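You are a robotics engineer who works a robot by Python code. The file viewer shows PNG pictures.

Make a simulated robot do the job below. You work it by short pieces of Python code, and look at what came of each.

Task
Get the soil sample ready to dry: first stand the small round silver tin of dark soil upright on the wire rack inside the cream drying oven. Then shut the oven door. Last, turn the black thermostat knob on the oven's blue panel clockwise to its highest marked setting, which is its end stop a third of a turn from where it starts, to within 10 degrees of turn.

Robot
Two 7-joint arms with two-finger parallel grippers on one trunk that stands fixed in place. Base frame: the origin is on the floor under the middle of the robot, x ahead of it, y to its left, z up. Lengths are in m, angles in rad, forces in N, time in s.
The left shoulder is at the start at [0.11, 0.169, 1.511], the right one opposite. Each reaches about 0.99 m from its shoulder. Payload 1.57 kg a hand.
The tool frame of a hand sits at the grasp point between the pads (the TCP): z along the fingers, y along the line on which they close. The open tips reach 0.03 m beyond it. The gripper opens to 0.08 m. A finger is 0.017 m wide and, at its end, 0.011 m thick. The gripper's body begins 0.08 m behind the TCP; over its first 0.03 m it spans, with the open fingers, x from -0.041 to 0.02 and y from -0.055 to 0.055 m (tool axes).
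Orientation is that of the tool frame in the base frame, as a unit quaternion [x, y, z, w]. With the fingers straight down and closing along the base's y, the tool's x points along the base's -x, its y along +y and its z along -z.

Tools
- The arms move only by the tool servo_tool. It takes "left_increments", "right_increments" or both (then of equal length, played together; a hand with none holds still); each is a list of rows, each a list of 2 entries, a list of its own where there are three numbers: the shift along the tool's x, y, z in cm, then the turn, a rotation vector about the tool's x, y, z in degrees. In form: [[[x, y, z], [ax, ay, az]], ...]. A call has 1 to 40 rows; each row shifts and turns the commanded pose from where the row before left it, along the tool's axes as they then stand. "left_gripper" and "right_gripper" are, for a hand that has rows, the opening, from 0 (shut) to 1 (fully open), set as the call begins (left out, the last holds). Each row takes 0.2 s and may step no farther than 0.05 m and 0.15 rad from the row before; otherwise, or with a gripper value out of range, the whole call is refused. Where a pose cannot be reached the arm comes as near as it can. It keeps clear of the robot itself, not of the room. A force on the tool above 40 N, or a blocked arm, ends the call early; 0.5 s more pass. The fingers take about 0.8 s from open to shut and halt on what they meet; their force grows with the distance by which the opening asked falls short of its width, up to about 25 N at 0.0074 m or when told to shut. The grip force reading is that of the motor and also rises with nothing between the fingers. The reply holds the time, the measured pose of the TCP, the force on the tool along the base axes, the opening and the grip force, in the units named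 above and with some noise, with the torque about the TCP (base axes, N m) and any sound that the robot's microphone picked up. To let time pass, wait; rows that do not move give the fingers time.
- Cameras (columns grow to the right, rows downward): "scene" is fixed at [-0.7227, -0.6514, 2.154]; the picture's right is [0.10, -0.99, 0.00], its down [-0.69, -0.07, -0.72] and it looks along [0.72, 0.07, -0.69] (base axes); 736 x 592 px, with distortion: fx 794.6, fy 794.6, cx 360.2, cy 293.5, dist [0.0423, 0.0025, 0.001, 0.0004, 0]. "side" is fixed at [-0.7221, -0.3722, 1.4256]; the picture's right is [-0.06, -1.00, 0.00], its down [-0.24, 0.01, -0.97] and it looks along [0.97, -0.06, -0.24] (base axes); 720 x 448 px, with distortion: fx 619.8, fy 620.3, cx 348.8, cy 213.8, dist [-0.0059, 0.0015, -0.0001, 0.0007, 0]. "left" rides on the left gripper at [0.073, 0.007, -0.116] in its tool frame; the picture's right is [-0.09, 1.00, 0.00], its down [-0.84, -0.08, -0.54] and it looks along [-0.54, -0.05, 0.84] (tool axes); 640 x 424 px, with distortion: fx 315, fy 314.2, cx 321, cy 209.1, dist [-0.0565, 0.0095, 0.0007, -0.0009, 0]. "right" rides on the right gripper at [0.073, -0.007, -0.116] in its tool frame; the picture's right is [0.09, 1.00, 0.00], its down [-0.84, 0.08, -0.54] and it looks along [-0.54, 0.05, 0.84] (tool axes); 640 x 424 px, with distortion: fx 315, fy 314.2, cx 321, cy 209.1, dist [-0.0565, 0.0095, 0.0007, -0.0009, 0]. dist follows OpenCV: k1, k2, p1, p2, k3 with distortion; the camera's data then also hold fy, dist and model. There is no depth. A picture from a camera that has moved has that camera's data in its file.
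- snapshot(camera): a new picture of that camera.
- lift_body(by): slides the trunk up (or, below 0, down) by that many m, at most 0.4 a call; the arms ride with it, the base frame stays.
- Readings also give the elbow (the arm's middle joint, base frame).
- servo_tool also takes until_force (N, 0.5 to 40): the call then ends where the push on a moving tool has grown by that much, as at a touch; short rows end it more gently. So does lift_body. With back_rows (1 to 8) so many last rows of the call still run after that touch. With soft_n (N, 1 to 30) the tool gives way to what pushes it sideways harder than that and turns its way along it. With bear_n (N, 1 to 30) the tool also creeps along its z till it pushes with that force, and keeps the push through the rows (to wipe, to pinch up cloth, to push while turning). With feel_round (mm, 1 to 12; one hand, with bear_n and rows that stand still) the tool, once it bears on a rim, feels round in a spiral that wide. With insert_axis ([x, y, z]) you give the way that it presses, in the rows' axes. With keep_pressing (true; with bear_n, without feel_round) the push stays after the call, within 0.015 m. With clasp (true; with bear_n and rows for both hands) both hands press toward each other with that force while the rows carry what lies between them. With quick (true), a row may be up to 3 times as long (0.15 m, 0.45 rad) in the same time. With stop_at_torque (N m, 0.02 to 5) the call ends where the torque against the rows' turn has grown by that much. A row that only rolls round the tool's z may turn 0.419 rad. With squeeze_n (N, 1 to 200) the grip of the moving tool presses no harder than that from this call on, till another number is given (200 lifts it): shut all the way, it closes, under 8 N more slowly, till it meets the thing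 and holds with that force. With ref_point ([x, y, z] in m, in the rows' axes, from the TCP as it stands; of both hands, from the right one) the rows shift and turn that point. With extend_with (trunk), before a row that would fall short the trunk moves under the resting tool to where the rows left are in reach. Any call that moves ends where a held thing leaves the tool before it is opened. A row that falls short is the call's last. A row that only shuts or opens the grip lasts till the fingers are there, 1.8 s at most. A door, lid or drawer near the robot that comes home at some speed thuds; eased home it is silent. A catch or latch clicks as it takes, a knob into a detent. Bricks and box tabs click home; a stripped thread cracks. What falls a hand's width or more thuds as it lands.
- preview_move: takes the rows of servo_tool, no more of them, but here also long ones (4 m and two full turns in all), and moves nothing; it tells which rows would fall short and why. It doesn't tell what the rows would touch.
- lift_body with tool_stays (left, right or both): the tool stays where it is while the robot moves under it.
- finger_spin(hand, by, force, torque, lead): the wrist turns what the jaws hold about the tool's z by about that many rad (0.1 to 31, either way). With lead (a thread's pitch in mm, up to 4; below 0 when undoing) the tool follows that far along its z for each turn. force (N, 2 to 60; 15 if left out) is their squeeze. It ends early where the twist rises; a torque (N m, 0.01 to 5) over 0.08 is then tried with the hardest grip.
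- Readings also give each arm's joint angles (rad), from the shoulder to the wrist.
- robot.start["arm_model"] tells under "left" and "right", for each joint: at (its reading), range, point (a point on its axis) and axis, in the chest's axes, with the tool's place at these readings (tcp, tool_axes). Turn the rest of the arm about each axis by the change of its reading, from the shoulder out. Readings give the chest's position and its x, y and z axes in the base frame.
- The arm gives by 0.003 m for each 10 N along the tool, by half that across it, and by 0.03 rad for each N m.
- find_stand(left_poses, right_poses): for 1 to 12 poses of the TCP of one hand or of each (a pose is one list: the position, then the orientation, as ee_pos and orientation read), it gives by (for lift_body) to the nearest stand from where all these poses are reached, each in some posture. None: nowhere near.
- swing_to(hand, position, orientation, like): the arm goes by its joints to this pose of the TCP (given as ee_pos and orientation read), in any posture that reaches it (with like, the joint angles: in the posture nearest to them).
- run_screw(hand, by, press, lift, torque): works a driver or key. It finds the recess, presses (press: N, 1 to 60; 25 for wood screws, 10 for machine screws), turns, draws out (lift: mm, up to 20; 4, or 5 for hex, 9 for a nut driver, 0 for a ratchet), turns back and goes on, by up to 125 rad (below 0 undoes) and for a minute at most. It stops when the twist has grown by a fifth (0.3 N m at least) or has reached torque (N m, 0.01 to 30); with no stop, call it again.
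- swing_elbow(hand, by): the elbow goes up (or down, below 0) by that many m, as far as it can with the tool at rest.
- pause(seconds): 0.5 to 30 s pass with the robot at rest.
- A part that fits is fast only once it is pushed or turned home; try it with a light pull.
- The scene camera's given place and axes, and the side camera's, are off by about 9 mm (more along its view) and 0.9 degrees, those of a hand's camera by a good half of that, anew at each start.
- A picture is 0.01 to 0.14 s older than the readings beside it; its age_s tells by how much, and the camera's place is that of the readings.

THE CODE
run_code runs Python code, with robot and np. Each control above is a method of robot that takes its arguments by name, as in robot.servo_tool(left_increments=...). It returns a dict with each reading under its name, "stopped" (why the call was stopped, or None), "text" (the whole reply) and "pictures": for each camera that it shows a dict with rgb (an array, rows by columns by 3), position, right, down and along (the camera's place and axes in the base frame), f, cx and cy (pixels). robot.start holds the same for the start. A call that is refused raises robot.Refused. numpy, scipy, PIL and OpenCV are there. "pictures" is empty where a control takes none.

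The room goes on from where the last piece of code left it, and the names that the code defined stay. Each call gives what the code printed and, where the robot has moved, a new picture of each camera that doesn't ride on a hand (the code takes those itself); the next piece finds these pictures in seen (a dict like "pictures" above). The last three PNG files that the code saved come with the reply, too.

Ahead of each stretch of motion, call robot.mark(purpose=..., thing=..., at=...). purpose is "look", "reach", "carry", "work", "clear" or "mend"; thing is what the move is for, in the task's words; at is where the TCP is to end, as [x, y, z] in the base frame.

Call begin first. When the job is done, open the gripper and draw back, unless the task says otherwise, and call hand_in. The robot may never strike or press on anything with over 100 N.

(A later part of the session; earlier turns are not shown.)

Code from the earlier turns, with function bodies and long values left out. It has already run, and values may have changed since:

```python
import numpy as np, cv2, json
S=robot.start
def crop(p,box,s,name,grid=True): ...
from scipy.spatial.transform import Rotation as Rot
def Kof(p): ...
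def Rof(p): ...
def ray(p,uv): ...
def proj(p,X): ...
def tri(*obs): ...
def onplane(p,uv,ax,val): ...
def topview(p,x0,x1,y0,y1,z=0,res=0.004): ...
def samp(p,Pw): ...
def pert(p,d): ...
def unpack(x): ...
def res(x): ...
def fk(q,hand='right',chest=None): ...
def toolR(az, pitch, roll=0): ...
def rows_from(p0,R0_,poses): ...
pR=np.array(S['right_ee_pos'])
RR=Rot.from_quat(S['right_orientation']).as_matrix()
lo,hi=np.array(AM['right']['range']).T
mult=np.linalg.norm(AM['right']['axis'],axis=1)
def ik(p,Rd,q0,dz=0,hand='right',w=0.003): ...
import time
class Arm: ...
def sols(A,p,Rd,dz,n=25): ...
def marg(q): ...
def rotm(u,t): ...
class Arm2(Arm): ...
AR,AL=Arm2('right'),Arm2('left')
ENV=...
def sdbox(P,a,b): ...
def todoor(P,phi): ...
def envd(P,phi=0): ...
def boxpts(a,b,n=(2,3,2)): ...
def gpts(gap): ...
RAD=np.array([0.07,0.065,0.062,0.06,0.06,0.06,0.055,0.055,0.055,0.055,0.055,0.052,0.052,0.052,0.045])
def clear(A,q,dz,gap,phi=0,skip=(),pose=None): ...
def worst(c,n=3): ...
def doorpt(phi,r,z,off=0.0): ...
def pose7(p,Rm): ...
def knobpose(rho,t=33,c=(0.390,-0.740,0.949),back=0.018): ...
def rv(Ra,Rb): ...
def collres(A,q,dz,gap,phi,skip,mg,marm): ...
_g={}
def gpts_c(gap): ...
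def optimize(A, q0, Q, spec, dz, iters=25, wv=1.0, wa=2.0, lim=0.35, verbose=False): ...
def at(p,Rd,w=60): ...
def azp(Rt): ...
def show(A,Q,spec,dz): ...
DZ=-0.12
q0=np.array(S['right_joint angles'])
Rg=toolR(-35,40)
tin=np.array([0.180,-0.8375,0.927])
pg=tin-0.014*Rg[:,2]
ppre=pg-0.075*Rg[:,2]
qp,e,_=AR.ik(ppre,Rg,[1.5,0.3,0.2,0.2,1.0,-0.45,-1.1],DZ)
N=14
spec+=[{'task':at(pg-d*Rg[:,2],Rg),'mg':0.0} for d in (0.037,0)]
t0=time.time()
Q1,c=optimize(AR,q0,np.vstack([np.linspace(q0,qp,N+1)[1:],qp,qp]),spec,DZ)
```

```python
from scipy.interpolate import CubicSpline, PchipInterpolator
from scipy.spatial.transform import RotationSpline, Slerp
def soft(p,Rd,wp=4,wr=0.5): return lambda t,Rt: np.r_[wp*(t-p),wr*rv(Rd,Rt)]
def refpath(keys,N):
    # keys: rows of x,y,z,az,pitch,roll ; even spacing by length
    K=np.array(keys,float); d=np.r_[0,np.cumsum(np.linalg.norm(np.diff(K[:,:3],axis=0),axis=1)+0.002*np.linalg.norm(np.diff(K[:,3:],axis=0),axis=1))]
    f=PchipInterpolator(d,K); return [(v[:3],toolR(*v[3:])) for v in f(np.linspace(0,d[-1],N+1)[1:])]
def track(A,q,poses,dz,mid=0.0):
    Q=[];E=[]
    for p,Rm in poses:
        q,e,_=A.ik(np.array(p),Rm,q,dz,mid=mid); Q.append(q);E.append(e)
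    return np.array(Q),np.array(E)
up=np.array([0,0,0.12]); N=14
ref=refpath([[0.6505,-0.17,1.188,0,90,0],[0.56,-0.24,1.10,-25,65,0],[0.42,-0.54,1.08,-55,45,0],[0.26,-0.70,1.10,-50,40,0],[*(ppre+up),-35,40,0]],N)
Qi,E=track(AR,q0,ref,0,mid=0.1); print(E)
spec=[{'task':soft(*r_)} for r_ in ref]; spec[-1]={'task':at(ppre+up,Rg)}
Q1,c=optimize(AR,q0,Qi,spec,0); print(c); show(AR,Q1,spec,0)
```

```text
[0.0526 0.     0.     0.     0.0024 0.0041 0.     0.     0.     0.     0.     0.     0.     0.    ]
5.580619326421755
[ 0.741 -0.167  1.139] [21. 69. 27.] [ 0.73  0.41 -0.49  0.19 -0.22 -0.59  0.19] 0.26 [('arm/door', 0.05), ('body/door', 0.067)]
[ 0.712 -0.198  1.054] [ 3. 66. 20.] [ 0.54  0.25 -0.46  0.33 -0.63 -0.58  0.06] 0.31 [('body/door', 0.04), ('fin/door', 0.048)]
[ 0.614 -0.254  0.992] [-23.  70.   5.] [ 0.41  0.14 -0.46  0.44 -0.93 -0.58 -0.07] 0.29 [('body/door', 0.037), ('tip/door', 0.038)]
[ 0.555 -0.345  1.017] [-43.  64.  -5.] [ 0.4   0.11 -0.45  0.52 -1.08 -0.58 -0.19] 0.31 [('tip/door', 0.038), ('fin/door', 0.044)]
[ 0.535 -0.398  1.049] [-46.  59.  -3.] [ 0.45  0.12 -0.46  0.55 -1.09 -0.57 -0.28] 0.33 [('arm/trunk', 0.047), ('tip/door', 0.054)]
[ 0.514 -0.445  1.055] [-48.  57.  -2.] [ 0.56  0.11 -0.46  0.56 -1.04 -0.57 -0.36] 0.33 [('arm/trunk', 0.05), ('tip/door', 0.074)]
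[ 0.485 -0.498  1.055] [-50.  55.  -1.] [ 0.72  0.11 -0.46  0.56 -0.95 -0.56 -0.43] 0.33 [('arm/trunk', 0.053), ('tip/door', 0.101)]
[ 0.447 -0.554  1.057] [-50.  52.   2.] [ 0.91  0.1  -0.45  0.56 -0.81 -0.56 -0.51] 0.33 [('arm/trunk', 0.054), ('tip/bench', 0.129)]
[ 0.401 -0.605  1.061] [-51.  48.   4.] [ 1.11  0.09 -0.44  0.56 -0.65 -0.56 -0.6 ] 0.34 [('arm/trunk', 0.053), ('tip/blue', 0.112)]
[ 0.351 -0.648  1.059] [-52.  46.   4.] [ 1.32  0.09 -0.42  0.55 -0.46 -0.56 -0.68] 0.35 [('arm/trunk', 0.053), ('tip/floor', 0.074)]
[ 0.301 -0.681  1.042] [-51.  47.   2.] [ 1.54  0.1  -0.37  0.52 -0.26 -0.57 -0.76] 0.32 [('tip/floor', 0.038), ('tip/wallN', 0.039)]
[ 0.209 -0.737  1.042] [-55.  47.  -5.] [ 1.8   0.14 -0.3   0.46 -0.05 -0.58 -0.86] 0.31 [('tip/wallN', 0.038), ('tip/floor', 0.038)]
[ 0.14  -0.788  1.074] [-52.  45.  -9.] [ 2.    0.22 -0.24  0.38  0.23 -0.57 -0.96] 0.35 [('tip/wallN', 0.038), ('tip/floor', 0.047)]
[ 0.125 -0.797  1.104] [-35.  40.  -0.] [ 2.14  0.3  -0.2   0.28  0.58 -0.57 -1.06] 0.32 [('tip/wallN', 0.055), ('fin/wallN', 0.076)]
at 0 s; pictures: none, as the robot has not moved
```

```python
def path(keys,step=0.035,rstep=0.11,ease=True,start=None):
    # keys: list of (p,R); spline through them, rows limited to step/rstep, eased at both ends
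    P=np.array([k[0] for k in keys],float); Rs=Rot.from_matrix([k[1] for k in keys])
    d=np.r_[0,np.cumsum(np.maximum(np.linalg.norm(np.diff(P,axis=0),axis=1)/step,(Rs[:-1].inv()*Rs[1:]).magnitude()/rstep)+1e-6)]
    fp=PchipInterpolator(d,P); fr=RotationSpline(d,Rs) if len(keys)>2 else Slerp(d,Rs)
    u=np.linspace(0,d[-1],400); u[-1]=d[-1]; Pu,Ru=fp(u),fr(u)
    s=np.r_[0,np.cumsum(np.maximum(np.linalg.norm(np.diff(Pu,axis=0),axis=1)/step,(Ru[:-1].inv()*Ru[1:]).magnitude()/rstep)+1e-9)]
    n=int(np.ceil(s[-1]+(1.4 if ease else 0))); w=np.ones(max(n,1))
    if ease and n>=4: w[0]=w[-1]=0.45; w[1]=w[-2]=0.85
    uu=np.clip(np.interp(np.cumsum(w)/w.sum()*s[-1],s,u),0,d[-1])
    return [(fp(x),fr(x).as_matrix()) for x in uu]
def K(x,y,z,az,pi,ro=0): return (np.array([x,y,z],float),toolR(az,pi,ro))
def sim(poses,q,dz,gap=0.08,phi=0,skip=(),mid=0.05,every=1):
    Q,E=track(AR,np.array(q,float),poses,dz,mid)
    for i,(q,e,(p,Rm)) in enumerate(zip(Q,E,poses)):
        ph=phi[i] if np.ndim(phi) else phi
        if i%every==0 or i==len(Q)-1: print(i+1,np.round(p,3),azp(Rm),np.round(q,2),round(e,3),worst(clear(AR,q,dz,gap,ph,skip,pose=(p,Rm)),2))
    return Q
keys=[(pR,RR),K(0.625,-0.195,1.10,-8,76),K(0.555,-0.275,1.04,-30,64),K(0.51,-0.42,1.04,-48,54),K(0.41,-0.58,1.06,-56,46),K(0.26,-0.695,1.085,-52,41),(ppre+up,Rg)]
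ps=path(keys); Qs=sim(ps,q0,0)
print(robot.preview_move(right_increments=rows_from(pR,RR,ps))['text'])
```

```text
1 [ 0.651 -0.171  1.173] [-4. 88. -3.] [ 0.97  0.59 -0.63  0.07  0.19 -0.62  0.36] 0.0 [('fin/door', 0.077), ('body/door', 0.078)]
2 [ 0.644 -0.177  1.145] [-4. 84. -1.] [ 0.91  0.46 -0.63  0.15 -0.25 -0.68  0.27] 0.018 [('fin/door', 0.07), ('body/door', 0.07)]
3 [ 0.633 -0.188  1.115] [-6. 79. -0.] [ 0.53  0.25 -0.63  0.37 -1.12 -0.68 -0.27] 0.018 [('body/door', 0.059), ('fin/door', 0.06)]
4 [ 0.619 -0.201  1.091] [-10.  74.   0.] [ 0.43  0.21 -0.62  0.42 -1.21 -0.66 -0.35] 0.0 [('body/door', 0.048), ('fin/door', 0.052)]
5 [ 0.601 -0.218  1.07 ] [-15.  71.   0.] [ 0.35  0.18 -0.61  0.47 -1.27 -0.62 -0.39] 0.0 [('tip/door', 0.047), ('body/door', 0.051)]
6 [ 0.582 -0.237  1.053] [-20.  68.   0.] [ 0.28  0.15 -0.6   0.51 -1.28 -0.59 -0.39] 0.0 [('arm/trunk', 0.049), ('tip/door', 0.058)]
7 [ 0.565 -0.259  1.042] [-26.  66.   0.] [ 0.24  0.12 -0.58  0.54 -1.27 -0.57 -0.37] 0.0 [('arm/trunk', 0.035), ('tip/door', 0.075)]
8 [ 0.551 -0.284  1.04 ] [-32.  63.  -0.] [ 0.22  0.11 -0.56  0.56 -1.26 -0.56 -0.34] 0.0 [('arm/trunk', 0.028), ('tip/door', 0.066)]
9 [ 0.54  -0.316  1.04 ] [-37.  61.  -0.] [ 0.25  0.1  -0.54  0.58 -1.24 -0.55 -0.31] 0.0 [('arm/trunk', 0.026), ('tip/door', 0.054)]
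10 [ 0.531 -0.349  1.04 ] [-41.  58.  -0.] [ 0.31  0.09 -0.52  0.58 -1.19 -0.54 -0.3 ] 0.0 [('arm/trunk', 0.028), ('tip/door', 0.058)]
11 [ 0.523 -0.382  1.04 ] [-45.  56.  -0.] [ 0.38  0.09 -0.51  0.58 -1.14 -0.53 -0.3 ] 0.0 [('arm/trunk', 0.03), ('tip/door', 0.065)]
12 [ 0.512 -0.415  1.04 ] [-48.  54.  -0.] [ 0.45  0.08 -0.5   0.58 -1.09 -0.52 -0.3 ] 0.0 [('arm/trunk', 0.03), ('tip/door', 0.074)]
13 [ 0.498 -0.446  1.041] [-50.  52.   0.] [ 0.53  0.07 -0.48  0.58 -1.03 -0.51 -0.32] 0.0 [('arm/trunk', 0.031), ('tip/door', 0.087)]
14 [ 0.482 -0.477  1.044] [-52.  51.   0.] [ 0.61  0.07 -0.47  0.58 -0.98 -0.5  -0.36] 0.0 [('arm/trunk', 0.032), ('tip/door', 0.102)]
15 [ 0.465 -0.506  1.047] [-54.  49.   0.] [ 0.69  0.07 -0.47  0.58 -0.92 -0.51 -0.4 ] 0.0 [('arm/trunk', 0.034), ('tip/door', 0.118)]
16 [ 0.446 -0.534  1.052] [-55.  48.   0.] [ 0.79  0.07 -0.46  0.59 -0.85 -0.51 -0.46] 0.0 [('arm/trunk', 0.036), ('tip/bench', 0.132)]
17 [ 0.426 -0.561  1.057] [-56.  47.   0.] [ 0.88  0.07 -0.45  0.59 -0.79 -0.51 -0.51] 0.0 [('arm/trunk', 0.039), ('tip/bench', 0.13)]
18 [ 0.403 -0.587  1.061] [-56.  46.  -0.] [ 0.98  0.07 -0.45  0.59 -0.72 -0.52 -0.58] 0.0 [('arm/trunk', 0.041), ('tip/blue', 0.131)]
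19 [ 0.378 -0.61   1.066] [-56.  45.  -0.] [ 1.09  0.07 -0.44  0.59 -0.64 -0.53 -0.64] 0.0 [('arm/trunk', 0.043), ('tip/blue', 0.113)]
20 [ 0.352 -0.631  1.07 ] [-56.  43.  -0.] [ 1.2   0.07 -0.44  0.58 -0.57 -0.54 -0.71] 0.0 [('arm/trunk', 0.045), ('tip/floor', 0.094)]
21 [ 0.324 -0.65   1.075] [-56.  43.  -0.] [ 1.32  0.08 -0.44  0.58 -0.48 -0.56 -0.78] 0.0 [('arm/trunk', 0.048), ('tip/wallN', 0.076)]
22 [ 0.296 -0.669  1.079] [-54.  42.  -0.] [ 1.46  0.08 -0.44  0.57 -0.4  -0.58 -0.85] 0.0 [('tip/wallN', 0.05), ('arm/trunk', 0.051)]
23 [ 0.268 -0.689  1.084] [-53.  41.  -0.] [ 1.6   0.09 -0.43  0.55 -0.31 -0.6  -0.91] 0.0 [('tip/wallN', 0.029), ('fin/wallN', 0.047)]
24 [ 0.241 -0.71   1.088] [-50.  41.   0.] [ 1.76  0.11 -0.43  0.52 -0.21 -0.61 -0.96] 0.0 [('tip/wallN', 0.015), ('fin/wallN', 0.04)]
25 [ 0.214 -0.73   1.092] [-47.  40.   0.] [ 1.93  0.14 -0.42  0.48 -0.09 -0.62 -0.99] 0.0 [('tip/wallN', 0.029), ('fin/wallN', 0.048)]
26 [ 0.187 -0.751  1.096] [-43.  40.   0.] [ 2.08  0.17 -0.41  0.42  0.04 -0.62 -1.02] 0.0 [('tip/wallN', 0.03), ('fin/wallN', 0.05)]
27 [ 0.159 -0.772  1.1  ] [-40.  40.   0.] [ 2.2   0.22 -0.38  0.36  0.19 -0.6  -1.04] 0.0 [('tip/wallN', 0.028), ('fin/wallN', 0.054)]
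28 [ 0.136 -0.789  1.103] [-37.  40.   0.] [ 2.27  0.27 -0.33  0.29  0.36 -0.57 -1.07] 0.0 [('tip/wallN', 0.043), ('fin/wallN', 0.066)]
29 [ 0.124 -0.798  1.104] [-35.  40.   0.] [ 2.26  0.3  -0.29  0.26  0.47 -0.56 -1.09] 0.0 [('tip/wallN', 0.056), ('fin/wallN', 0.076)]
right hand would fall short: row 2, 3, 4, 5, 6, 7, 8, 9, 24, 25, 26, 27, 28, 29 (row 2: joint 3, 6 at its end (1 is at the shoulder); short by 0.027 m and 0.07 rad; another posture of the arm reaches the last pose; with extend_with the robot looks for a place from which the rows are in reach)
at 0 s; pictures: scene, side
```

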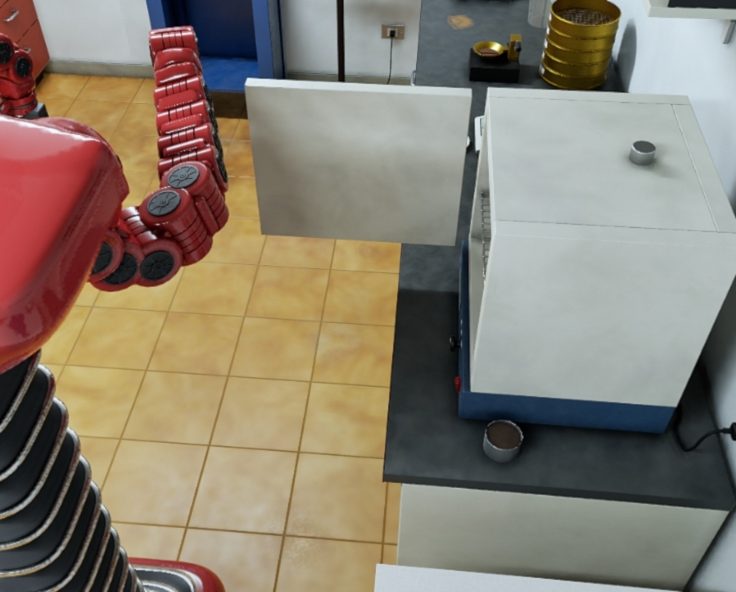

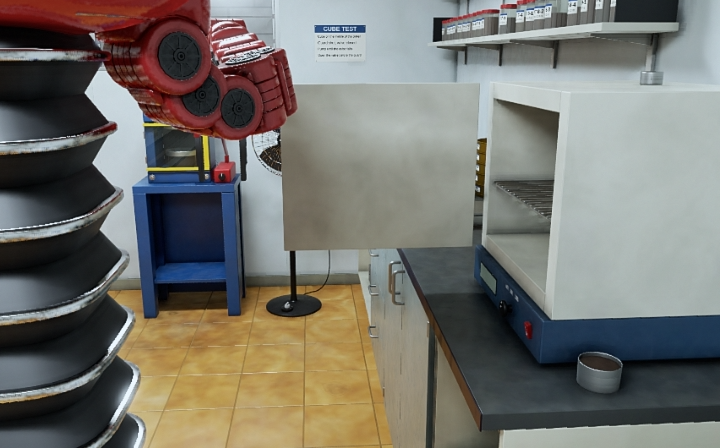

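```python
def optimize2(A,q0,Q,spec,dz,iters=30,wv=0.5,wa=1.5,wt=6.0,wta=12.0,wr=1.0):
    Q=np.array(Q,float); N=len(Q); W=np.array([1,3,2,3,1,2,0.7])
    def loc(k,q):
        s=spec[k]; t,Rt,r=collres(A,q,s.get('dz',dz),s.get('gap',0.08),s.get('phi',0),s.get('skip',()),s.get('mg',0.045),s.get('marm',0.055))
        m=np.minimum(q-lo,hi-q)*mult
        return np.r_[30*r,4*np.maximum(s.get('lim',0.33)-m,0),20*np.maximum(0.03-m,0),s['task'](t,Rt) if 'task' in s else []],np.r_[q*W,t,Rt.ravel()]
    D1=np.eye(N+1)[1:]-np.eye(N+1)[:-1]; D2=D1[1:]-D1[:-1]; A1,A2=D1.T@D1,D2.T@D2
    w1=np.r_[[wv]*7,[wt]*3,[wr*0.7]*9]**2; w2=np.r_[[wa]*7,[wta]*3,[wr*1.5]*9]**2
    t,Rt,_,_=A.chain(np.array(q0,float),dz); f0=np.r_[q0*W,t,Rt.ravel()]
    def cost(Q):
        L=[loc(k,Q[k]) for k in range(N)]; Fm=np.vstack([f0]+[l[1] for l in L])
        return np.sum((D1@Fm)**2*w1)+np.sum((D2@Fm)**2*w2)+sum(np.sum(l[0]**2) for l in L),L,Fm
    lam=1e-2; c,L,Fm=cost(Q)
    for it in range(iters):
        Hm=np.zeros((7*N,7*N)); g=np.zeros(7*N); JF=[]; GF=(A1@Fm*w1+A2@Fm*w2)[1:]
        for k in range(N):
            d=[loc(k,Q[k]+1e-4*np.eye(7)[j]) for j in range(7)]
            J=np.stack([(x[0]-L[k][0])/1e-4 for x in d],1); JF.append(np.stack([(x[1]-L[k][1])/1e-4 for x in d],1))
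            Hm[7*k:7*k+7,7*k:7*k+7]+=J.T@J; g[7*k:7*k+7]+=J.T@L[k][0]+JF[k].T@GF[k]
        for a in range(N):
            for b in range(max(0,a-2),min(N,a+3)):
                Hm[7*a:7*a+7,7*b:7*b+7]+=JF[a].T@((A1[a+1,b+1]*w1+A2[a+1,b+1]*w2)[:,None]*JF[b])
        for _ in range(8):
            Qn=Q-np.linalg.solve(Hm+lam*np.diag(np.tile(mult**2,N)),g).reshape(N,7); cn,Ln,Fn=cost(Qn)
            if cn<c: break
            lam*=5
        if cn>=c: break
        dc=c-cn; Q,c,L,Fm=Qn,cn,Ln,Fn; lam=max(lam/4,1e-4)
        if dc<2e-4*c: break
    return Q,c
def keys_of(A,Q,dz): return [A.chain(q,dz)[:2] for q in Q]
cands=[]
for upz in (0.12,0.0):
  N=16; dz_=upz-0.12
  spec=[{'lim':min(0.33,0.1+0.06*k)} for k in range(N)]; spec[-1]={'task':at(ppre+[0,0,upz],Rg),'lim':0.33}
  for name,init in (('low',Qs[np.linspace(1,len(Qs)-1,N).astype(int)]),('flip',np.vstack([np.linspace(q0,[0.2,0.2,0.1,0.5,-0.2,-0.5,0.8],8)[1:],np.linspace([0.2,0.2,0.1,0.5,-0.2,-0.5,0.8],qp,10)[1:]]))):
    Q1,c=optimize2(AR,q0,init,spec,dz_); print(upz,name,c); show(AR,Q1,spec,dz_)
    ks=[(p-[0,0,dz_],Rm) for p,Rm in keys_of(AR,Q1,dz_)]
    ps=path([(pR,RR)]+ks,step=0.042,rstep=0.13); cands.append((Q1,ps))
    print(len(ps),robot.preview_move(right_increments=rows_from(pR,RR,ps[:40]))['text'])
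```

```text
0.054), ('tip/bench', 0.06)]
[ 0.325 -0.59   0.973] [-93.  65. -43.] [ 1.1   0.1  -0.37  0.5  -0.95 -0.57 -0.59] 0.33 [('tip/bench', 0.051), ('arm/trunk', 0.054)]
[ 0.274 -0.637  0.988] [-83.  62. -34.] [ 1.29  0.09 -0.34  0.51 -0.75 -0.57 -0.76] 0.33 [('tip/bench', 0.045), ('arm/trunk', 0.054)]
[ 0.227 -0.678  1.003] [-74.  57. -26.] [ 1.49  0.1  -0.32  0.51 -0.51 -0.57 -0.89] 0.33 [('tip/blue', 0.044), ('arm/trunk', 0.054)]
[ 0.186 -0.715  1.02 ] [-66.  51. -20.] [ 1.71  0.11 -0.29  0.49 -0.23 -0.57 -0.98] 0.32 [('tip/blue', 0.045), ('arm/trunk', 0.056)]
[ 0.155 -0.748  1.043] [-57.  47. -14.] [ 1.91  0.15 -0.26  0.45  0.06 -0.58 -1.03] 0.3 [('tip/blue', 0.043), ('tip/wallN', 0.044)]
[ 0.136 -0.777  1.07 ] [-46.  43.  -7.] [ 2.05  0.22 -0.23  0.38  0.34 -0.58 -1.04] 0.31 [('tip/wallN', 0.045), ('tip/floor', 0.051)]
[ 0.124 -0.798  1.104] [-35.  40.  -0.] [ 2.13  0.3  -0.19  0.28  0.58 -0.57 -1.06] 0.33 [('tip/wallN', 0.056), ('fin/wallN', 0.076)]
27 right hand would fall short: row 11, 12, 13, 14, 15, 16, 17, 18, 19, 20, 21, 22, 23, 24, 25, 26, 27 (row 11: joint 3, 4 at its end (1 is at the shoulder); short by 0.032 m and 0.035 rad; another posture of the arm reaches the last pose; with extend_with the robot looks for a place from which the rows are in reach)
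0.12 flip 4.885440096534514
[ 0.682 -0.177  1.252] [26. 78. 21.] [ 0.97  0.6  -0.57  0.12  0.3  -0.64  0.24] 0.11 [('body/door', 0.059), ('fin/door', 0.064)]
[ 0.708 -0.19   1.314] [27. 65. 18.] [ 1.02  0.6  -0.55  0.17  0.36 -0.63  0.14] 0.15 [('body/door', 0.043), ('fin/door', 0.044)]
[ 0.722 -0.219  1.368] [29. 52. 16.] [ 1.09  0.58 -0.52  0.2   0.46 -0.61  0.02] 0.21 [('body/door', 0.043), ('fin/door', 0.043)]
[ 0.722 -0.259  1.407] [31. 40. 15.] [ 1.15  0.54 -0.48  0.24  0.58 -0.59 -0.1 ] 0.27 [('cam/door', 0.044), ('fin/door', 0.058)]
[ 0.711 -0.305  1.431] [32. 29. 14.] [ 1.2   0.5  -0.44  0.27  0.72 -0.58 -0.22] 0.31 [('cam/door', 0.047), ('fin/door', 0.067)]
[ 0.686 -0.352  1.444] [32. 19. 12.] [ 1.22  0.45 -0.38  0.3   0.87 -0.57 -0.31] 0.32 [('cam/door', 0.059), ('fin/door', 0.065)]
[ 0.651 -0.398  1.445] [30. 12. 11.] [ 1.23  0.4  -0.3   0.34  1.03 -0.57 -0.35] 0.32 [('fin/door', 0.057), ('tip/door', 0.057)]
[ 0.605 -0.44   1.432] [26.  7. 10.] [ 1.25  0.36 -0.22  0.38  1.19 -0.57 -0.37] 0.32 [('tip/door', 0.043), ('fin/door', 0.048)]
[ 0.552 -0.479  1.404] [21.  5.  9.] [ 1.3   0.31 -0.13  0.42  1.35 -0.57 -0.36] 0.32 [('tip/door', 0.047), ('fin/door', 0.077)]
[ 0.494 -0.515  1.367] [15.  6.  9.] [ 1.38  0.28 -0.05  0.45  1.48 -0.57 -0.37] 0.33 [('tip/door', 0.104), ('arm/trunk', 0.127)]
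[ 0.433 -0.55   1.324] [ 8.  9. 10.] [ 1.47  0.25  0.04  0.46  1.59 -0.57 -0.4 ] 0.33 [('arm/trunk', 0.11), ('arm/wallN', 0.14)]
[ 0.371 -0.586  1.279] [ 1. 14. 10.] [ 1.57  0.23  0.11  0.46  1.66 -0.57 -0.46] 0.33 [('arm/trunk', 0.096), ('body/wallN', 0.123)]
[ 0.307 -0.626  1.233] [-7. 19.  9.] [ 1.65  0.22  0.18  0.45  1.66 -0.57 -0.56] 0.33 [('arm/trunk', 0.087), ('fin/wallN', 0.093)]
[ 0.243 -0.673  1.188] [-15.  26.   8.] [ 1.67  0.23  0.23  0.41  1.59 -0.58 -0.68] 0.31 [('tip/wallN', 0.041), ('fin/wallN', 0.045)]
[ 0.181 -0.734  1.145] [-24.  33.   5.] [ 1.64  0.26  0.26  0.35  1.42 -0.57 -0.85] 0.33 [('tip/wallN', 0.043), ('tip/rack', 0.045)]
[ 0.125 -0.797  1.105] [-35.  40.  -0.] [ 1.57  0.3   0.27  0.26  1.18 -0.54 -1.04] 0.42 [('tip/wallN', 0.055), ('fin/wallN', 0.076)]
31 every row is in reach
0.0 low 5.9046046424277225
[ 0.679 -0.183  1.014] [-44.  83. -36.] [ 0.81  0.47 -0.58  0.13 -0.29 -0.65  0.37] 0.08 [('fin/door', 0.066), ('tip/door', 0.069)]
[ 0.689 -0.198  0.971] [-47.  75. -29.] [ 0.65  0.35 -0.55  0.21 -0.76 -0.64  0.31] 0.11 [('fin/door', 0.054), ('tip/door', 0.06)]
[ 0.668 -0.218  0.945] [-51.  68. -25.] [ 0.46  0.26 -0.52  0.31 -1.1  -0.62  0.23] 0.2 [('fin/door', 0.044), ('body/door', 0.046)]
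[ 0.629 -0.248  0.935] [-56.  62. -22.] [ 0.31  0.2  -0.49  0.4  -1.28 -0.59  0.15] 0.27 [('body/door', 0.04), ('fin/door', 0.052)]
[ 0.59  -0.292  0.936] [-59.  59. -20.] [ 0.24  0.16 -0.47  0.46 -1.34 -0.57  0.05] 0.32 [('body/door', 0.05), ('arm/trunk', 0.058)]
[ 0.554 -0.343  0.942] [-61.  58. -18.] [ 0.27  0.15 -0.46  0.51 -1.35 -0.57 -0.07] 0.33 [('body/door', 0.042), ('arm/trunk', 0.053)]
[ 0.524 -0.397  0.95 ] [-63.  57. -16.] [ 0.36  0.14 -0.46  0.54 -1.32 -0.57 -0.18] 0.33 [('arm/trunk', 0.054), ('body/door', 0.069)]
[ 0.495 -0.453  0.957] [-64.  56. -13.] [ 0.5   0.14 -0.46  0.56 -1.26 -0.57 -0.28] 0.34 [('arm/trunk', 0.059), ('body/door', 0.098)]
[ 0.466 -0.508  0.963] [-64.  55. -10.] [ 0.66  0.14 -0.46  0.56 -1.17 -0.56 -0.37] 0.33 [('arm/trunk', 0.065), ('tip/bench', 0.08)]
[ 0.433 -0.56   0.968] [-64.  53.  -7.] [ 0.83  0.13 -0.46  0.56 -1.06 -0.56 -0.46] 0.33 [('tip/bench', 0.048), ('arm/trunk', 0.069)]
[ 0.393 -0.607  0.971] [-62.  50.  -4.] [ 1.01  0.13 -0.46  0.57 -0.92 -0.56 -0.56] 0.31 [('tip/bench', 0.044), ('arm/trunk', 0.069)]
[ 0.342 -0.644  0.971] [-61.  46.  -1.] [ 1.2   0.11 -0.45  0.58 -0.71 -0.57 -0.68] 0.27 [('tip/bench', 0.042), ('arm/trunk', 0.063)]
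[ 0.278 -0.673  0.97 ] [-59.  42.  -1.] [ 1.43  0.09 -0.42  0.58 -0.43 -0.58 -0.8 ] 0.25 [('tip/blue', 0.033), ('tip/bench', 0.042)]
[ 0.205 -0.715  0.971] [-57.  38.  -4.] [ 1.77  0.1  -0.35  0.54 -0.07 -0.59 -0.9 ] 0.27 [('tip/blue', 0.041), ('tip/bench', 0.043)]
[ 0.143 -0.758  0.973] [-49.  38.  -5.] [ 2.05  0.17 -0.27  0.44  0.29 -0.6  -0.98] 0.25 [('tip/blue', 0.035), ('tip/wallN', 0.043)]
[ 0.123 -0.796  0.984] [-35.  40.  -0.] [ 2.14  0.3  -0.2   0.28  0.58 -0.57 -1.06] 0.32 [('tip/blue', 0.057), ('tip/wallN', 0.057)]
27 right hand would fall short: row 4, 5, 6, 7, 8, 9, 10, 21, 26, 27 (row 4: joint 2, 3 at its end (1 is at the shoulder); short by 0.009 m and 0.052 rad; another posture of the arm reaches the last pose; with extend_with the robot looks for a place from which the rows are in reach)
0.0 flip 6.103893974734631
[ 0.677 -0.156  1.155] [39. 74. 35.] [ 0.99  0.61 -0.58  0.14  0.38 -0.65  0.3 ] 0.1 [('arm/door', 0.055), ('body/door', 0.068)]
[ 0.694 -0.149  1.24 ] [39. 58. 30.] [ 1.04  0.6  -0.56  0.2   0.52 -0.63  0.27] 0.14 [('arm/door', 0.054), ('body/door', 0.057)]
[ 0.696 -0.153  1.317] [39. 43. 26.] [ 1.08  0.58 -0.53  0.25  0.64 -0.61  0.23] 0.2 [('body/door', 0.044), ('arm/door', 0.056)]
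[ 0.684 -0.174  1.38 ] [39. 30. 23.] [ 1.11  0.56 -0.49  0.29  0.77 -0.59  0.18] 0.26 [('body/door', 0.043), ('fin/door', 0.046)]
[ 0.663 -0.213  1.42 ] [40. 19. 20.] [ 1.15  0.53 -0.44  0.32  0.91 -0.58  0.12] 0.31 [('body/door', 0.045), ('fin/door', 0.045)]
[ 0.633 -0.262  1.438] [39. 11. 17.] [ 1.17  0.49 -0.37  0.36  1.07 -0.57  0.06] 0.32 [('fin/door', 0.045), ('tip/door', 0.046)]
[ 0.594 -0.315  1.436] [37.  5. 14.] [ 1.2   0.45 -0.29  0.4   1.23 -0.57  0.03] 0.32 [('tip/door', 0.043), ('fin/door', 0.048)]
[ 0.55  -0.368  1.411] [32.  2. 13.] [ 1.25  0.4  -0.2   0.43  1.4  -0.57  0.01] 0.32 [('tip/door', 0.045), ('fin/door', 0.07)]
[ 0.503 -0.419  1.371] [26.  2. 12.] [ 1.33  0.36 -0.12  0.46  1.55 -0.57 -0.02] 0.33 [('tip/door', 0.087), ('fin/door', 0.116)]
[ 0.454 -0.469  1.322] [18.  4. 11.] [ 1.43  0.32 -0.03  0.48  1.67 -0.57 -0.08] 0.33 [('arm/trunk', 0.139), ('tip/door', 0.141)]
[ 0.403 -0.518  1.268] [10.  8. 11.] [ 1.54  0.28  0.05  0.48  1.76 -0.57 -0.17] 0.33 [('arm/trunk', 0.12), ('arm/wallN', 0.168)]
[ 0.35  -0.567  1.212] [ 2. 12. 11.] [ 1.63  0.25  0.13  0.48  1.79 -0.57 -0.3 ] 0.33 [('arm/trunk', 0.103), ('body/wallN', 0.14)]
[ 0.294 -0.617  1.154] [-7. 18. 10.] [ 1.68  0.24  0.2   0.45  1.76 -0.57 -0.46] 0.32 [('arm/trunk', 0.092), ('fin/wallN', 0.099)]
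[ 0.237 -0.672  1.096] [-15.  24.   8.] [ 1.68  0.24  0.25  0.41  1.66 -0.58 -0.63] 0.31 [('tip/wallN', 0.042), ('fin/wallN', 0.047)]
[ 0.179 -0.735  1.04 ] [-24.  32.   5.] [ 1.63  0.26  0.28  0.35  1.46 -0.57 -0.83] 0.33 [('tip/wallN', 0.044), ('tip/floor', 0.044)]
[ 0.125 -0.797  0.985] [-35.  40.  -0.] [ 1.54  0.3   0.29  0.26  1.2  -0.54 -1.04] 0.43 [('tip/blue', 0.055), ('tip/wallN', 0.055)]
34 every row is in reach
at 0 s; pictures: scene, side
```

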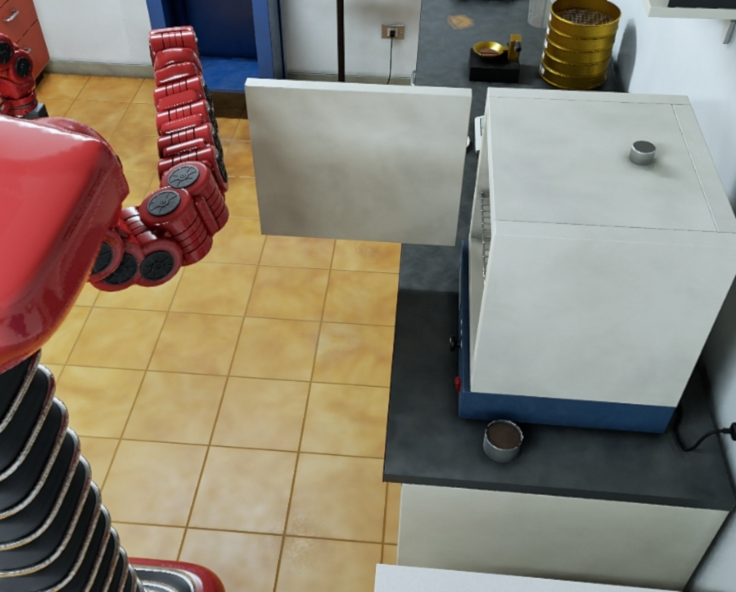

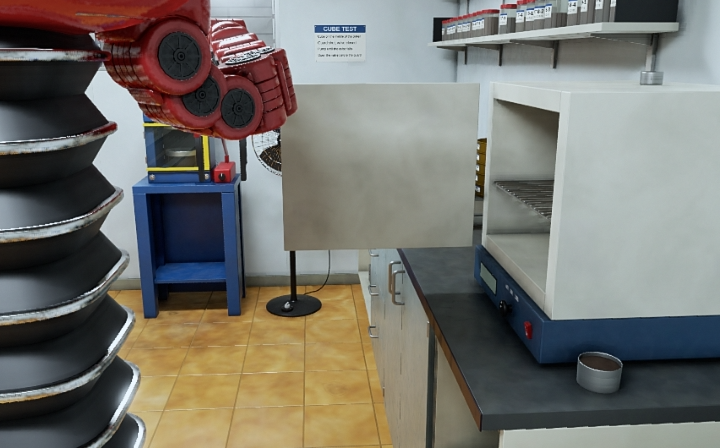

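```python
def upright(pi=40,w=20):
    def f(t,Rt):
        return w*(Rt[2,:]-toolR(0,pi)[2,:])
    return f
def both(*fs): return lambda t,Rt: np.concatenate([np.atleast_1d(f(t,Rt)) for f in fs])
def tinclear(mg=0.025,phi=0,skip=()):
    def f(t,Rt):
        c=t+0.014*Rt[:,2]; a=np.linspace(0,2*np.pi,8,endpoint=False); P=np.vstack([c+np.c_[0.034*np.cos(a),0.034*np.sin(a),np.full(8,z)] for z in (-0.027,0.013)])
        return np.array([0 if e in skip else 30*np.sqrt(np.sum(np.maximum(mg-d,0)**2)) for e,d in envd(P,phi).items()])
    return f
qg,e,_=AR.ik(pg,Rg,[1.55,0.3,0.27,0.26,1.18,-0.54,-1.04],DZ); print(qg,e)
res_c={}
for dz_ in (-0.12,0.0):
    Rk=toolR(-65,40); tk=np.array([0.45,-0.85,1.153+0.027+0.015]); pk=tk-0.014*Rk[:,2]
    plift=pg+np.array([-0.015,0.01,0.05+dz_-DZ]); ql,e,_=AR.ik(plift,Rg,qg,dz_)
    N=12; ref=refpath([[*plift,-35,40,0],[0.19,-0.70,1.14,-35,40,0],[0.35,-0.68,1.21,-45,40,0],[*pk,-65,40,0]],N)
    Qi,E=track(AR,ql,ref,dz_,mid=0.1)
    spec=[{'task':both(upright(),tinclear()),'gap':0.067,'mg':0.025,'marm':0.04} for _ in range(N)]; spec[-1]={'task':at(pk,Rk),'mg':0,'marm':0,'gap':0.067}
    spec[-2]={'task':both(upright(),lambda t,Rt:30*(t[2]-pk[2]-0.005),tinclear(0.015)),'mg':0.015,'marm':0.02,'gap':0.067}
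    Q2,c=optimize2(AR,ql,Qi,spec,dz_); print(dz_,c); show(AR,Q2,spec,dz_); res_c[dz_]=(ql,Q2)
```

```text
[ 1.5108  0.3339  0.2004  0.1804  1.027  -0.4725 -1.1879] 3.685651517848393e-05
-0.12 1.9599323468370569
[ 0.161 -0.783  1.017] [-33.  40.   0.] [ 1.51  0.29  0.3   0.3   1.23 -0.56 -0.89] 0.38 [('tip/wallN', 0.025), ('tip/floor', 0.025)]
[ 0.174 -0.747  1.046] [-32.  40.  -0.] [ 1.53  0.27  0.35  0.37  1.37 -0.57 -0.72] 0.33 [('tip/wallN', 0.041), ('tip/floor', 0.041)]
[ 0.203 -0.717  1.071] [-31.  40.  -0.] [ 1.52  0.26  0.38  0.42  1.48 -0.57 -0.55] 0.33 [('tip/wallN', 0.025), ('tip/floor', 0.04)]
[ 0.239 -0.696  1.094] [-31.  40.   0.] [ 1.47  0.26  0.41  0.45  1.53 -0.57 -0.39] 0.34 [('tip/wallN', 0.022), ('fin/wallN', 0.035)]
[ 0.279 -0.688  1.116] [-31.  40.   0.] [ 1.39  0.27  0.44  0.46  1.53 -0.57 -0.26] 0.35 [('tip/wallN', 0.033), ('fin/wallN', 0.039)]
[ 0.32  -0.689  1.138] [-32.  40.   0.] [ 1.26  0.29  0.46  0.46  1.47 -0.57 -0.15] 0.33 [('tip/rack', 0.042), ('fin/rack', 0.047)]
[ 0.359 -0.697  1.161] [-34.  40.  -0.] [ 1.12  0.31  0.47  0.45  1.36 -0.58 -0.08] 0.31 [('tip/rack', 0.03), ('fin/rack', 0.044)]
[ 0.394 -0.711  1.186] [-38.  40.   0.] [ 0.97  0.34  0.48  0.42  1.21 -0.59 -0.05] 0.26 [('tip/rack', 0.023), ('fin/rack', 0.045)]
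[ 0.42  -0.735  1.208] [-43.  40.   0.] [ 0.81  0.38  0.47  0.38  0.99 -0.6  -0.07] 0.24 [('tip/rack', 0.029), ('body/top', 0.045)]
[ 0.435 -0.767  1.213] [-50.  40.   0.] [ 0.69  0.41  0.46  0.33  0.72 -0.58 -0.1 ] 0.29 [('body/top', 0.026), ('tip/rack', 0.035)]
[ 0.443 -0.801  1.209] [-57.  40.   0.] [ 0.62  0.45  0.41  0.28  0.44 -0.54 -0.12] 0.42 [('body/top', 0.011), ('tip/rack', 0.03)]
[ 0.445 -0.839  1.204] [-65.  40.   0.] [ 0.62  0.5   0.35  0.2   0.17 -0.48 -0.1 ] 0.45 [('arm/top', 0.008), ('body/top', 0.012)]
0.0 1.14691009054773
[ 0.162 -0.782  1.121] [-35.  40.   0.] [ 1.53  0.28  0.28  0.31  1.21 -0.54 -0.88] 0.41 [('tip/wallN', 0.024), ('tip/rack', 0.046)]
[ 0.174 -0.746  1.136] [-35.  40.   0.] [ 1.56  0.24  0.32  0.38  1.3  -0.55 -0.69] 0.4 [('tip/wallN', 0.039), ('tip/rack', 0.052)]
[ 0.193 -0.718  1.15 ] [-37.  40.   0.] [ 1.57  0.21  0.35  0.44  1.36 -0.54 -0.5 ] 0.41 [('tip/wallN', 0.037), ('tip/rack', 0.041)]
[ 0.219 -0.701  1.165] [-39.  40.  -0.] [ 1.54  0.2   0.38  0.48  1.37 -0.53 -0.32] 0.44 [('tip/wallN', 0.026), ('tip/rack', 0.032)]
[ 0.247 -0.694  1.179] [-41.  40.   0.] [ 1.49  0.2   0.4   0.51  1.34 -0.53 -0.16] 0.46 [('tip/wallN', 0.025), ('tip/rack', 0.035)]
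[ 0.277 -0.696  1.192] [-44.  40.   0.] [ 1.4   0.21  0.41  0.52  1.27 -0.53 -0.02] 0.43 [('tip/wallN', 0.023), ('fin/wallN', 0.038)]
[ 0.307 -0.708  1.203] [-47.  40.  -0.] [ 1.28  0.22  0.42  0.51  1.16 -0.54  0.08] 0.42 [('tip/wallN', 0.028), ('fin/wallN', 0.028)]
[ 0.336 -0.727  1.211] [-51.  40.  -0.] [ 1.15  0.24  0.41  0.49  1.01 -0.55  0.13] 0.41 [('fin/wallN', 0.033), ('tip/rack', 0.034)]
[ 0.365 -0.75   1.215] [-55.  40.   0.] [ 1.01  0.26  0.4   0.45  0.84 -0.54  0.13] 0.41 [('tip/rack', 0.036), ('body/wallN', 0.038)]
[ 0.393 -0.777  1.213] [-58.  40.   0.] [ 0.89  0.29  0.37  0.4   0.64 -0.53  0.1 ] 0.46 [('body/top', 0.026), ('tip/rack', 0.035)]
[ 0.42  -0.807  1.208] [-62.  40.   0.] [ 0.79  0.33  0.33  0.33  0.44 -0.49  0.06] 0.57 [('body/top', 0.012), ('tip/rack', 0.03)]
[ 0.445 -0.839  1.204] [-65.  40.   0.] [ 0.74  0.38  0.29  0.24  0.26 -0.43  0.02] 0.68 [('arm/top', 0.007), ('body/top', 0.012)]
at 0 s; pictures: none, as the robot has not moved
```

```python
def ondoor(phi,zr,rr=(0.36,0.415),off=0.008,w=60,minang=30):
    def f(t,Rt):
        d=todoor(t+0.026*Rt[:,2],phi); n=rotm([0,0,1],np.radians(phi))[:,0]
        ma=np.sin(np.radians(minang if phi<75 else 50))
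        return np.r_[w*(d[0]-off),w*max(rr[0]-d[1],0,d[1]-rr[1]),w*max(zr[0]-d[2],0,d[2]-zr[1]),3*max(ma+n@Rt[:,2],0)]
    return f
SK=[('tip','door'),('fin','door'),('tip','wallN'),('tip','floor'),('tip','blue'),('tip','top')]
res_d={}
for dz_ in (-0.12,0.0):
  qk=res_c[dz_][1][-3]
  for zr in ((1.03,1.08),(1.29,1.345)):
    zz=np.mean(zr); phis=np.linspace(0,90,10); Na=8
    Rs_=[toolR(np.interp(f,[0,45,90],[-100,-115,-105]),20) for f in phis]
    arc=[(doorpt(f,0.41,zz,0.008)-0.026*Rm[:,2],Rm) for f,Rm in zip(phis,Rs_)]
    tk_,Rk_,_,_=AR.chain(qk,dz_)
    ref=refpath([[*tk_,*azp(Rk_)],[0.48,-0.55,(zz+1.2)/2,-60,30,0],[0.57,-0.26,zz,-40,20,0],[0.71,-0.24,zz,-70,20,0]],Na)+arc
    Qi,E=track(AR,qk,ref,dz_,mid=0.1)
    spec=[{'gap':0.0,'mg':0.035,'marm':0.045} for _ in range(Na)]+[{'gap':0.0,'mg':0.025,'marm':0.045,'phi':f,'skip':SK,'task':ondoor(f,zr,minang=15)} for f in phis]
    Q3,c=optimize2(AR,qk,Qi,spec,dz_,iters=40); print(dz_,zr,c); show(AR,Q3,spec,dz_); res_d[dz_,zr]=Q3
```

```text
), ('tip/handle', 0.071)]
[ 0.38  -0.534  1.028] [-132.   -4.  -37.] [-0.37  0.52  0.47 -0.21 -1.5  -0.58  1.78] 0.31 [('fin/handle', 0.07), ('tip/handle', 0.07)]
[ 0.352 -0.59   1.028] [-133.   -5.  -37.] [-0.24  0.51  0.46 -0.2  -1.56 -0.55  1.76] 0.33 [('tip/handle', 0.069), ('fin/handle', 0.072)]
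[ 0.332 -0.65   1.029] [-132.   -5.  -37.] [-0.11  0.49  0.45 -0.18 -1.62 -0.51  1.72] 0.36 [('body/door', 0.061), ('tip/handle', 0.067)]
[ 0.313 -0.711  1.032] [-129.   -5.  -37.] [ 0.03  0.47  0.43 -0.16 -1.69 -0.47  1.68] 0.39 [('cam/bench', 0.036), ('body/door', 0.048)]
-0.12 (1.29, 1.345) 6.208354027067236
[ 0.492 -0.737  1.273] [-60.  33. -11.] [ 0.45  0.43  0.46  0.34  0.39 -0.58 -0.11] 0.3 [('body/top', 0.044), ('fin/top', 0.056)]
[ 0.538 -0.692  1.329] [-66.  27. -18.] [ 0.23  0.46  0.44  0.35  0.04 -0.58 -0.16] 0.31 [('tip/top', 0.049), ('body/door', 0.069)]
[ 0.573 -0.632  1.377] [-69.  22. -24.] [ 0.05  0.49  0.39  0.34 -0.32 -0.57 -0.24] 0.33 [('tip/door', 0.044), ('body/door', 0.05)]
[ 0.603 -0.565  1.413] [-72.  17. -28.] [-0.09  0.51  0.32  0.33 -0.66 -0.55 -0.29] 0.38 [('tip/door', 0.033), ('body/door', 0.038)]
[ 0.635 -0.497  1.431] [-73.  14. -33.] [-0.19  0.53  0.24  0.3  -0.95 -0.54 -0.27] 0.35 [('body/door', 0.037), ('tip/door', 0.042)]
[ 0.664 -0.433  1.435] [-75.  12. -37.] [-0.24  0.54  0.15  0.26 -1.2  -0.53 -0.19] 0.32 [('body/door', 0.034), ('cam/door', 0.041)]
[ 0.687 -0.383  1.427] [-78.   8. -41.] [-0.26  0.55  0.08  0.21 -1.4  -0.53 -0.05] 0.3 [('cam/door', 0.03), ('body/door', 0.035)]
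[ 0.7   -0.358  1.401] [-83.   3. -44.] [-0.24  0.54  0.04  0.16 -1.56 -0.54  0.13] 0.33 [('fin/door', 0.032), ('body/door', 0.034)]
[ 0.676 -0.353  1.347] [-91.  -4. -45.] [-0.24  0.48  0.03  0.16 -1.73 -0.57  0.26] 0.32 [('body/door', 0.029), ('cam/door', 0.048)]
[ 0.621 -0.359  1.327] [-99. -12. -43.] [-0.24  0.41  0.05  0.22 -1.88 -0.58  0.24] 0.29 [('body/door', 0.035), ('body/handle', 0.035)]
[ 0.562 -0.375  1.324] [-107.  -17.  -40.] [-0.21  0.35  0.07  0.28 -1.98 -0.58  0.19] 0.3 [('fin/handle', 0.032), ('body/handle', 0.034)]
[ 0.507 -0.402  1.326] [-114.  -20.  -36.] [-0.15  0.31  0.09  0.32 -2.02 -0.57  0.15] 0.32 [('cam/handle', 0.036), ('fin/handle', 0.039)]
[ 0.457 -0.438  1.331] [-121.  -21.  -33.] [-0.06  0.29  0.12  0.35 -2.01 -0.57  0.13] 0.34 [('cam/handle', 0.033), ('fin/handle', 0.048)]
[ 0.414 -0.483  1.335] [-126.  -21.  -31.] [ 0.07  0.28  0.13  0.38 -1.96 -0.55  0.13] 0.38 [('cam/handle', 0.045), ('fin/handle', 0.058)]
[ 0.377 -0.534  1.336] [-129.  -21.  -30.] [ 0.2   0.27  0.14  0.39 -1.88 -0.54  0.15] 0.43 [('cam/handle', 0.052), ('fin/handle', 0.065)]
[ 0.35  -0.591  1.336] [-130.  -20.  -29.] [ 0.34  0.28  0.14  0.39 -1.78 -0.51  0.19] 0.5 [('cam/handle', 0.06), ('fin/handle', 0.069)]
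[ 0.329 -0.65   1.336] [-129.  -19.  -30.] [ 0.47  0.29  0.14  0.37 -1.68 -0.48  0.24] 0.59 [('body/door', 0.064), ('cam/handle', 0.067)]
[ 0.311 -0.711  1.336] [-127.  -19.  -31.] [ 0.59  0.31  0.14  0.35 -1.57 -0.45  0.29] 0.7 [('body/door', 0.051), ('fin/top', 0.053)]
0.0 (1.03, 1.08) 7.738485123125971
[ 0.442 -0.71   1.172] [-67.  38.  -5.] [ 0.79  0.21  0.26  0.48  0.2  -0.56  0.3 ] 0.36 [('tip/rack', 0.039), ('fin/rack', 0.068)]
[ 0.48  -0.631  1.134] [-72.  36.  -6.] [ 0.6   0.15  0.15  0.52 -0.24 -0.57  0.39] 0.32 [('arm/trunk', 0.079), ('tip/rack', 0.118)]
[ 0.509 -0.544  1.103] [-75.  35.  -6.] [ 0.37  0.12  0.05  0.52 -0.64 -0.57  0.49] 0.32 [('arm/trunk', 0.057), ('body/door', 0.087)]
[ 0.534 -0.455  1.077] [-76.  35.  -5.] [ 0.14  0.11 -0.05  0.5  -0.97 -0.57  0.63] 0.33 [('arm/trunk', 0.045), ('body/door', 0.06)]
[ 0.56  -0.368  1.056] [-77.  34.  -5.] [-0.03  0.12 -0.12  0.46 -1.21 -0.57  0.82] 0.32 [('body/door', 0.034), ('arm/trunk', 0.04)]
[ 0.592 -0.291  1.041] [-76.  33.  -5.] [-0.14  0.16 -0.16  0.39 -1.32 -0.58  1.03] 0.31 [('tip/door', 0.029), ('fin/door', 0.035)]
[ 0.643 -0.242  1.034] [-75.  32.  -5.] [-0.17  0.23 -0.15  0.29 -1.28 -0.58  1.25] 0.3 [('tip/door', 0.03), ('fin/door', 0.058)]
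[ 0.679 -0.246  1.036] [-80.  31.  -9.] [-0.17  0.32 -0.11  0.17 -1.15 -0.58  1.44] 0.3 [('tip/door', 0.027), ('fin/door', 0.054)]
[ 0.674 -0.3    1.043] [-92.  30. -15.] [-0.16  0.4  -0.04  0.05 -1.03 -0.57  1.59] 0.33 [('body/door', 0.048), ('fin/handle', 0.06)]
[ 0.62  -0.34   1.044] [-105.   26.  -22.] [-0.19  0.46  0.03 -0.05 -0.98 -0.57  1.73] 0.32 [('body/door', 0.024), ('body/handle', 0.04)]
[ 0.563 -0.373  1.046] [-115.   22.  -26.] [-0.22  0.49  0.09 -0.12 -0.97 -0.57  1.83] 0.33 [('body/handle', 0.024), ('fin/handle', 0.031)]
[ 0.51  -0.403  1.047] [-122.   19.  -29.] [-0.22  0.51  0.14 -0.17 -0.99 -0.56  1.9 ] 0.35 [('body/handle', 0.025), ('fin/handle', 0.037)]
[ 0.46  -0.44   1.046] [-128.   15.  -30.] [-0.2   0.51  0.2  -0.2  -1.04 -0.55  1.95] 0.38 [('body/handle', 0.041), ('fin/handle', 0.041)]
[ 0.416 -0.484  1.045] [-132.   12.  -31.] [-0.16  0.51  0.25 -0.21 -1.11 -0.54  1.98] 0.34 [('fin/handle', 0.048), ('body/handle', 0.054)]
[ 0.38  -0.535  1.045] [-134.   11.  -31.] [-0.09  0.5   0.29 -0.21 -1.21 -0.52  1.98] 0.33 [('fin/handle', 0.053), ('tip/handle', 0.058)]
[ 0.352 -0.591  1.046] [-134.   10.  -30.] [-0.01  0.49  0.31 -0.21 -1.31 -0.49  1.96] 0.36 [('fin/handle', 0.054), ('tip/handle', 0.059)]
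[ 0.332 -0.65   1.049] [-131.   10.  -29.] [ 0.09  0.48  0.33 -0.19 -1.42 -0.46  1.93] 0.42 [('fin/handle', 0.053), ('tip/handle', 0.056)]
[ 0.313 -0.711  1.053] [-128.   10.  -28.] [ 0.19  0.47  0.34 -0.17 -1.52 -0.41  1.89] 0.5 [('fin/handle', 0.045), ('body/door', 0.048)]
0.0 (1.29, 1.345) 16.90997868859748
[ 0.45  -0.67   1.147] [-56.  44.  -2.] [ 0.77  0.19  0.41  0.49  0.64 -0.55  0.37] 0.38 [('tip/rack', 0.081), ('fin/rack', 0.097)]
[ 0.5   -0.557  1.09 ] [-52.  46.  -3.] [ 0.6   0.12  0.43  0.55  0.58 -0.57  0.62] 0.34 [('arm/trunk', 0.067), ('body/door', 0.112)]
[ 0.545 -0.445  1.05 ] [-46.  46.  -1.] [ 0.35  0.07  0.43  0.57  0.46 -0.57  0.83] 0.3 [('arm/trunk', 0.045), ('tip/door', 0.069)]
[ 0.587 -0.338  1.038] [-39.  43.   2.] [ 0.04  0.05  0.41  0.57  0.25 -0.59  0.98] 0.28 [('tip/door', 0.025), ('arm/trunk', 0.035)]
[ 0.647 -0.252  1.061] [-36.  37.   4.] [-0.3   0.08  0.35  0.52 -0.04 -0.59  1.02] 0.28 [('tip/door', 0.025), ('arm/trunk', 0.037)]
[ 0.693 -0.228  1.109] [-45.  30.  -0.] [-0.53  0.15  0.31  0.43 -0.39 -0.58  0.98] 0.3 [('arm/trunk', 0.041), ('tip/door', 0.06)]
[ 0.713 -0.235  1.173] [-59.  22.  -6.] [-0.67  0.25  0.29  0.33 -0.74 -0.57  0.97] 0.32 [('arm/trunk', 0.047), ('tip/door', 0.062)]
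[ 0.706 -0.264  1.239] [-74.  13. -12.] [-0.74  0.35  0.3   0.21 -1.05 -0.56  1.01] 0.35 [('tip/handle', 0.034), ('tip/door', 0.034)]
[ 0.673 -0.305  1.295] [-87.   5. -17.] [-0.79  0.42  0.35  0.11 -1.31 -0.57  1.09] 0.34 [('tip/handle', 0.021), ('fin/handle', 0.038)]
[ 0.619 -0.345  1.322] [-99.  -5. -20.] [-0.86  0.43  0.43  0.06 -1.46 -0.59  1.15] 0.29 [('fin/handle', 0.046), ('body/door', 0.049)]
[ 0.564 -0.376  1.333] [-110.  -15.  -21.] [-0.89  0.4   0.49  0.04 -1.54 -0.61  1.18] 0.2 [('cam/handle', 0.036), ('body/handle', 0.046)]
[ 0.512 -0.406  1.335] [-120.  -24.  -20.] [-0.84  0.35  0.51  0.05 -1.54 -0.65  1.15] 0.1 [('cam/handle', 0.024), ('body/handle', 0.047)]
[ 0.464 -0.446  1.333] [-130.  -31.  -18.] [-0.69  0.28  0.5   0.09 -1.52 -0.67  1.07] 0.03 [('cam/handle', 0.022), ('body/handle', 0.048)]
[ 0.42  -0.492  1.331] [-135.  -37.  -18.] [-0.44  0.21  0.47  0.16 -1.56 -0.67  0.96] 0.02 [('cam/handle', 0.02), ('body/handle', 0.046)]
[ 0.379 -0.541  1.329] [-134.  -40.  -19.] [-0.15  0.16  0.41  0.24 -1.62 -0.64  0.89] 0.12 [('cam/handle', 0.022), ('cam/door', 0.045)]
[ 0.351 -0.595  1.329] [-129.  -39.  -23.] [ 0.09  0.15  0.36  0.29 -1.63 -0.58  0.88] 0.31 [('cam/handle', 0.024), ('body/door', 0.049)]
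[ 0.327 -0.652  1.33 ] [-123.  -36.  -27.] [ 0.3   0.15  0.33  0.32 -1.61 -0.51  0.88] 0.52 [('cam/handle', 0.025), ('body/door', 0.049)]
[ 0.306 -0.711  1.33 ] [-116.  -32.  -30.] [ 0.49  0.17  0.29  0.33 -1.56 -0.43  0.89] 0.68 [('cam/handle', 0.03), ('body/door', 0.051)]
at 0 s; pictures: none, as the robot has not moved
```

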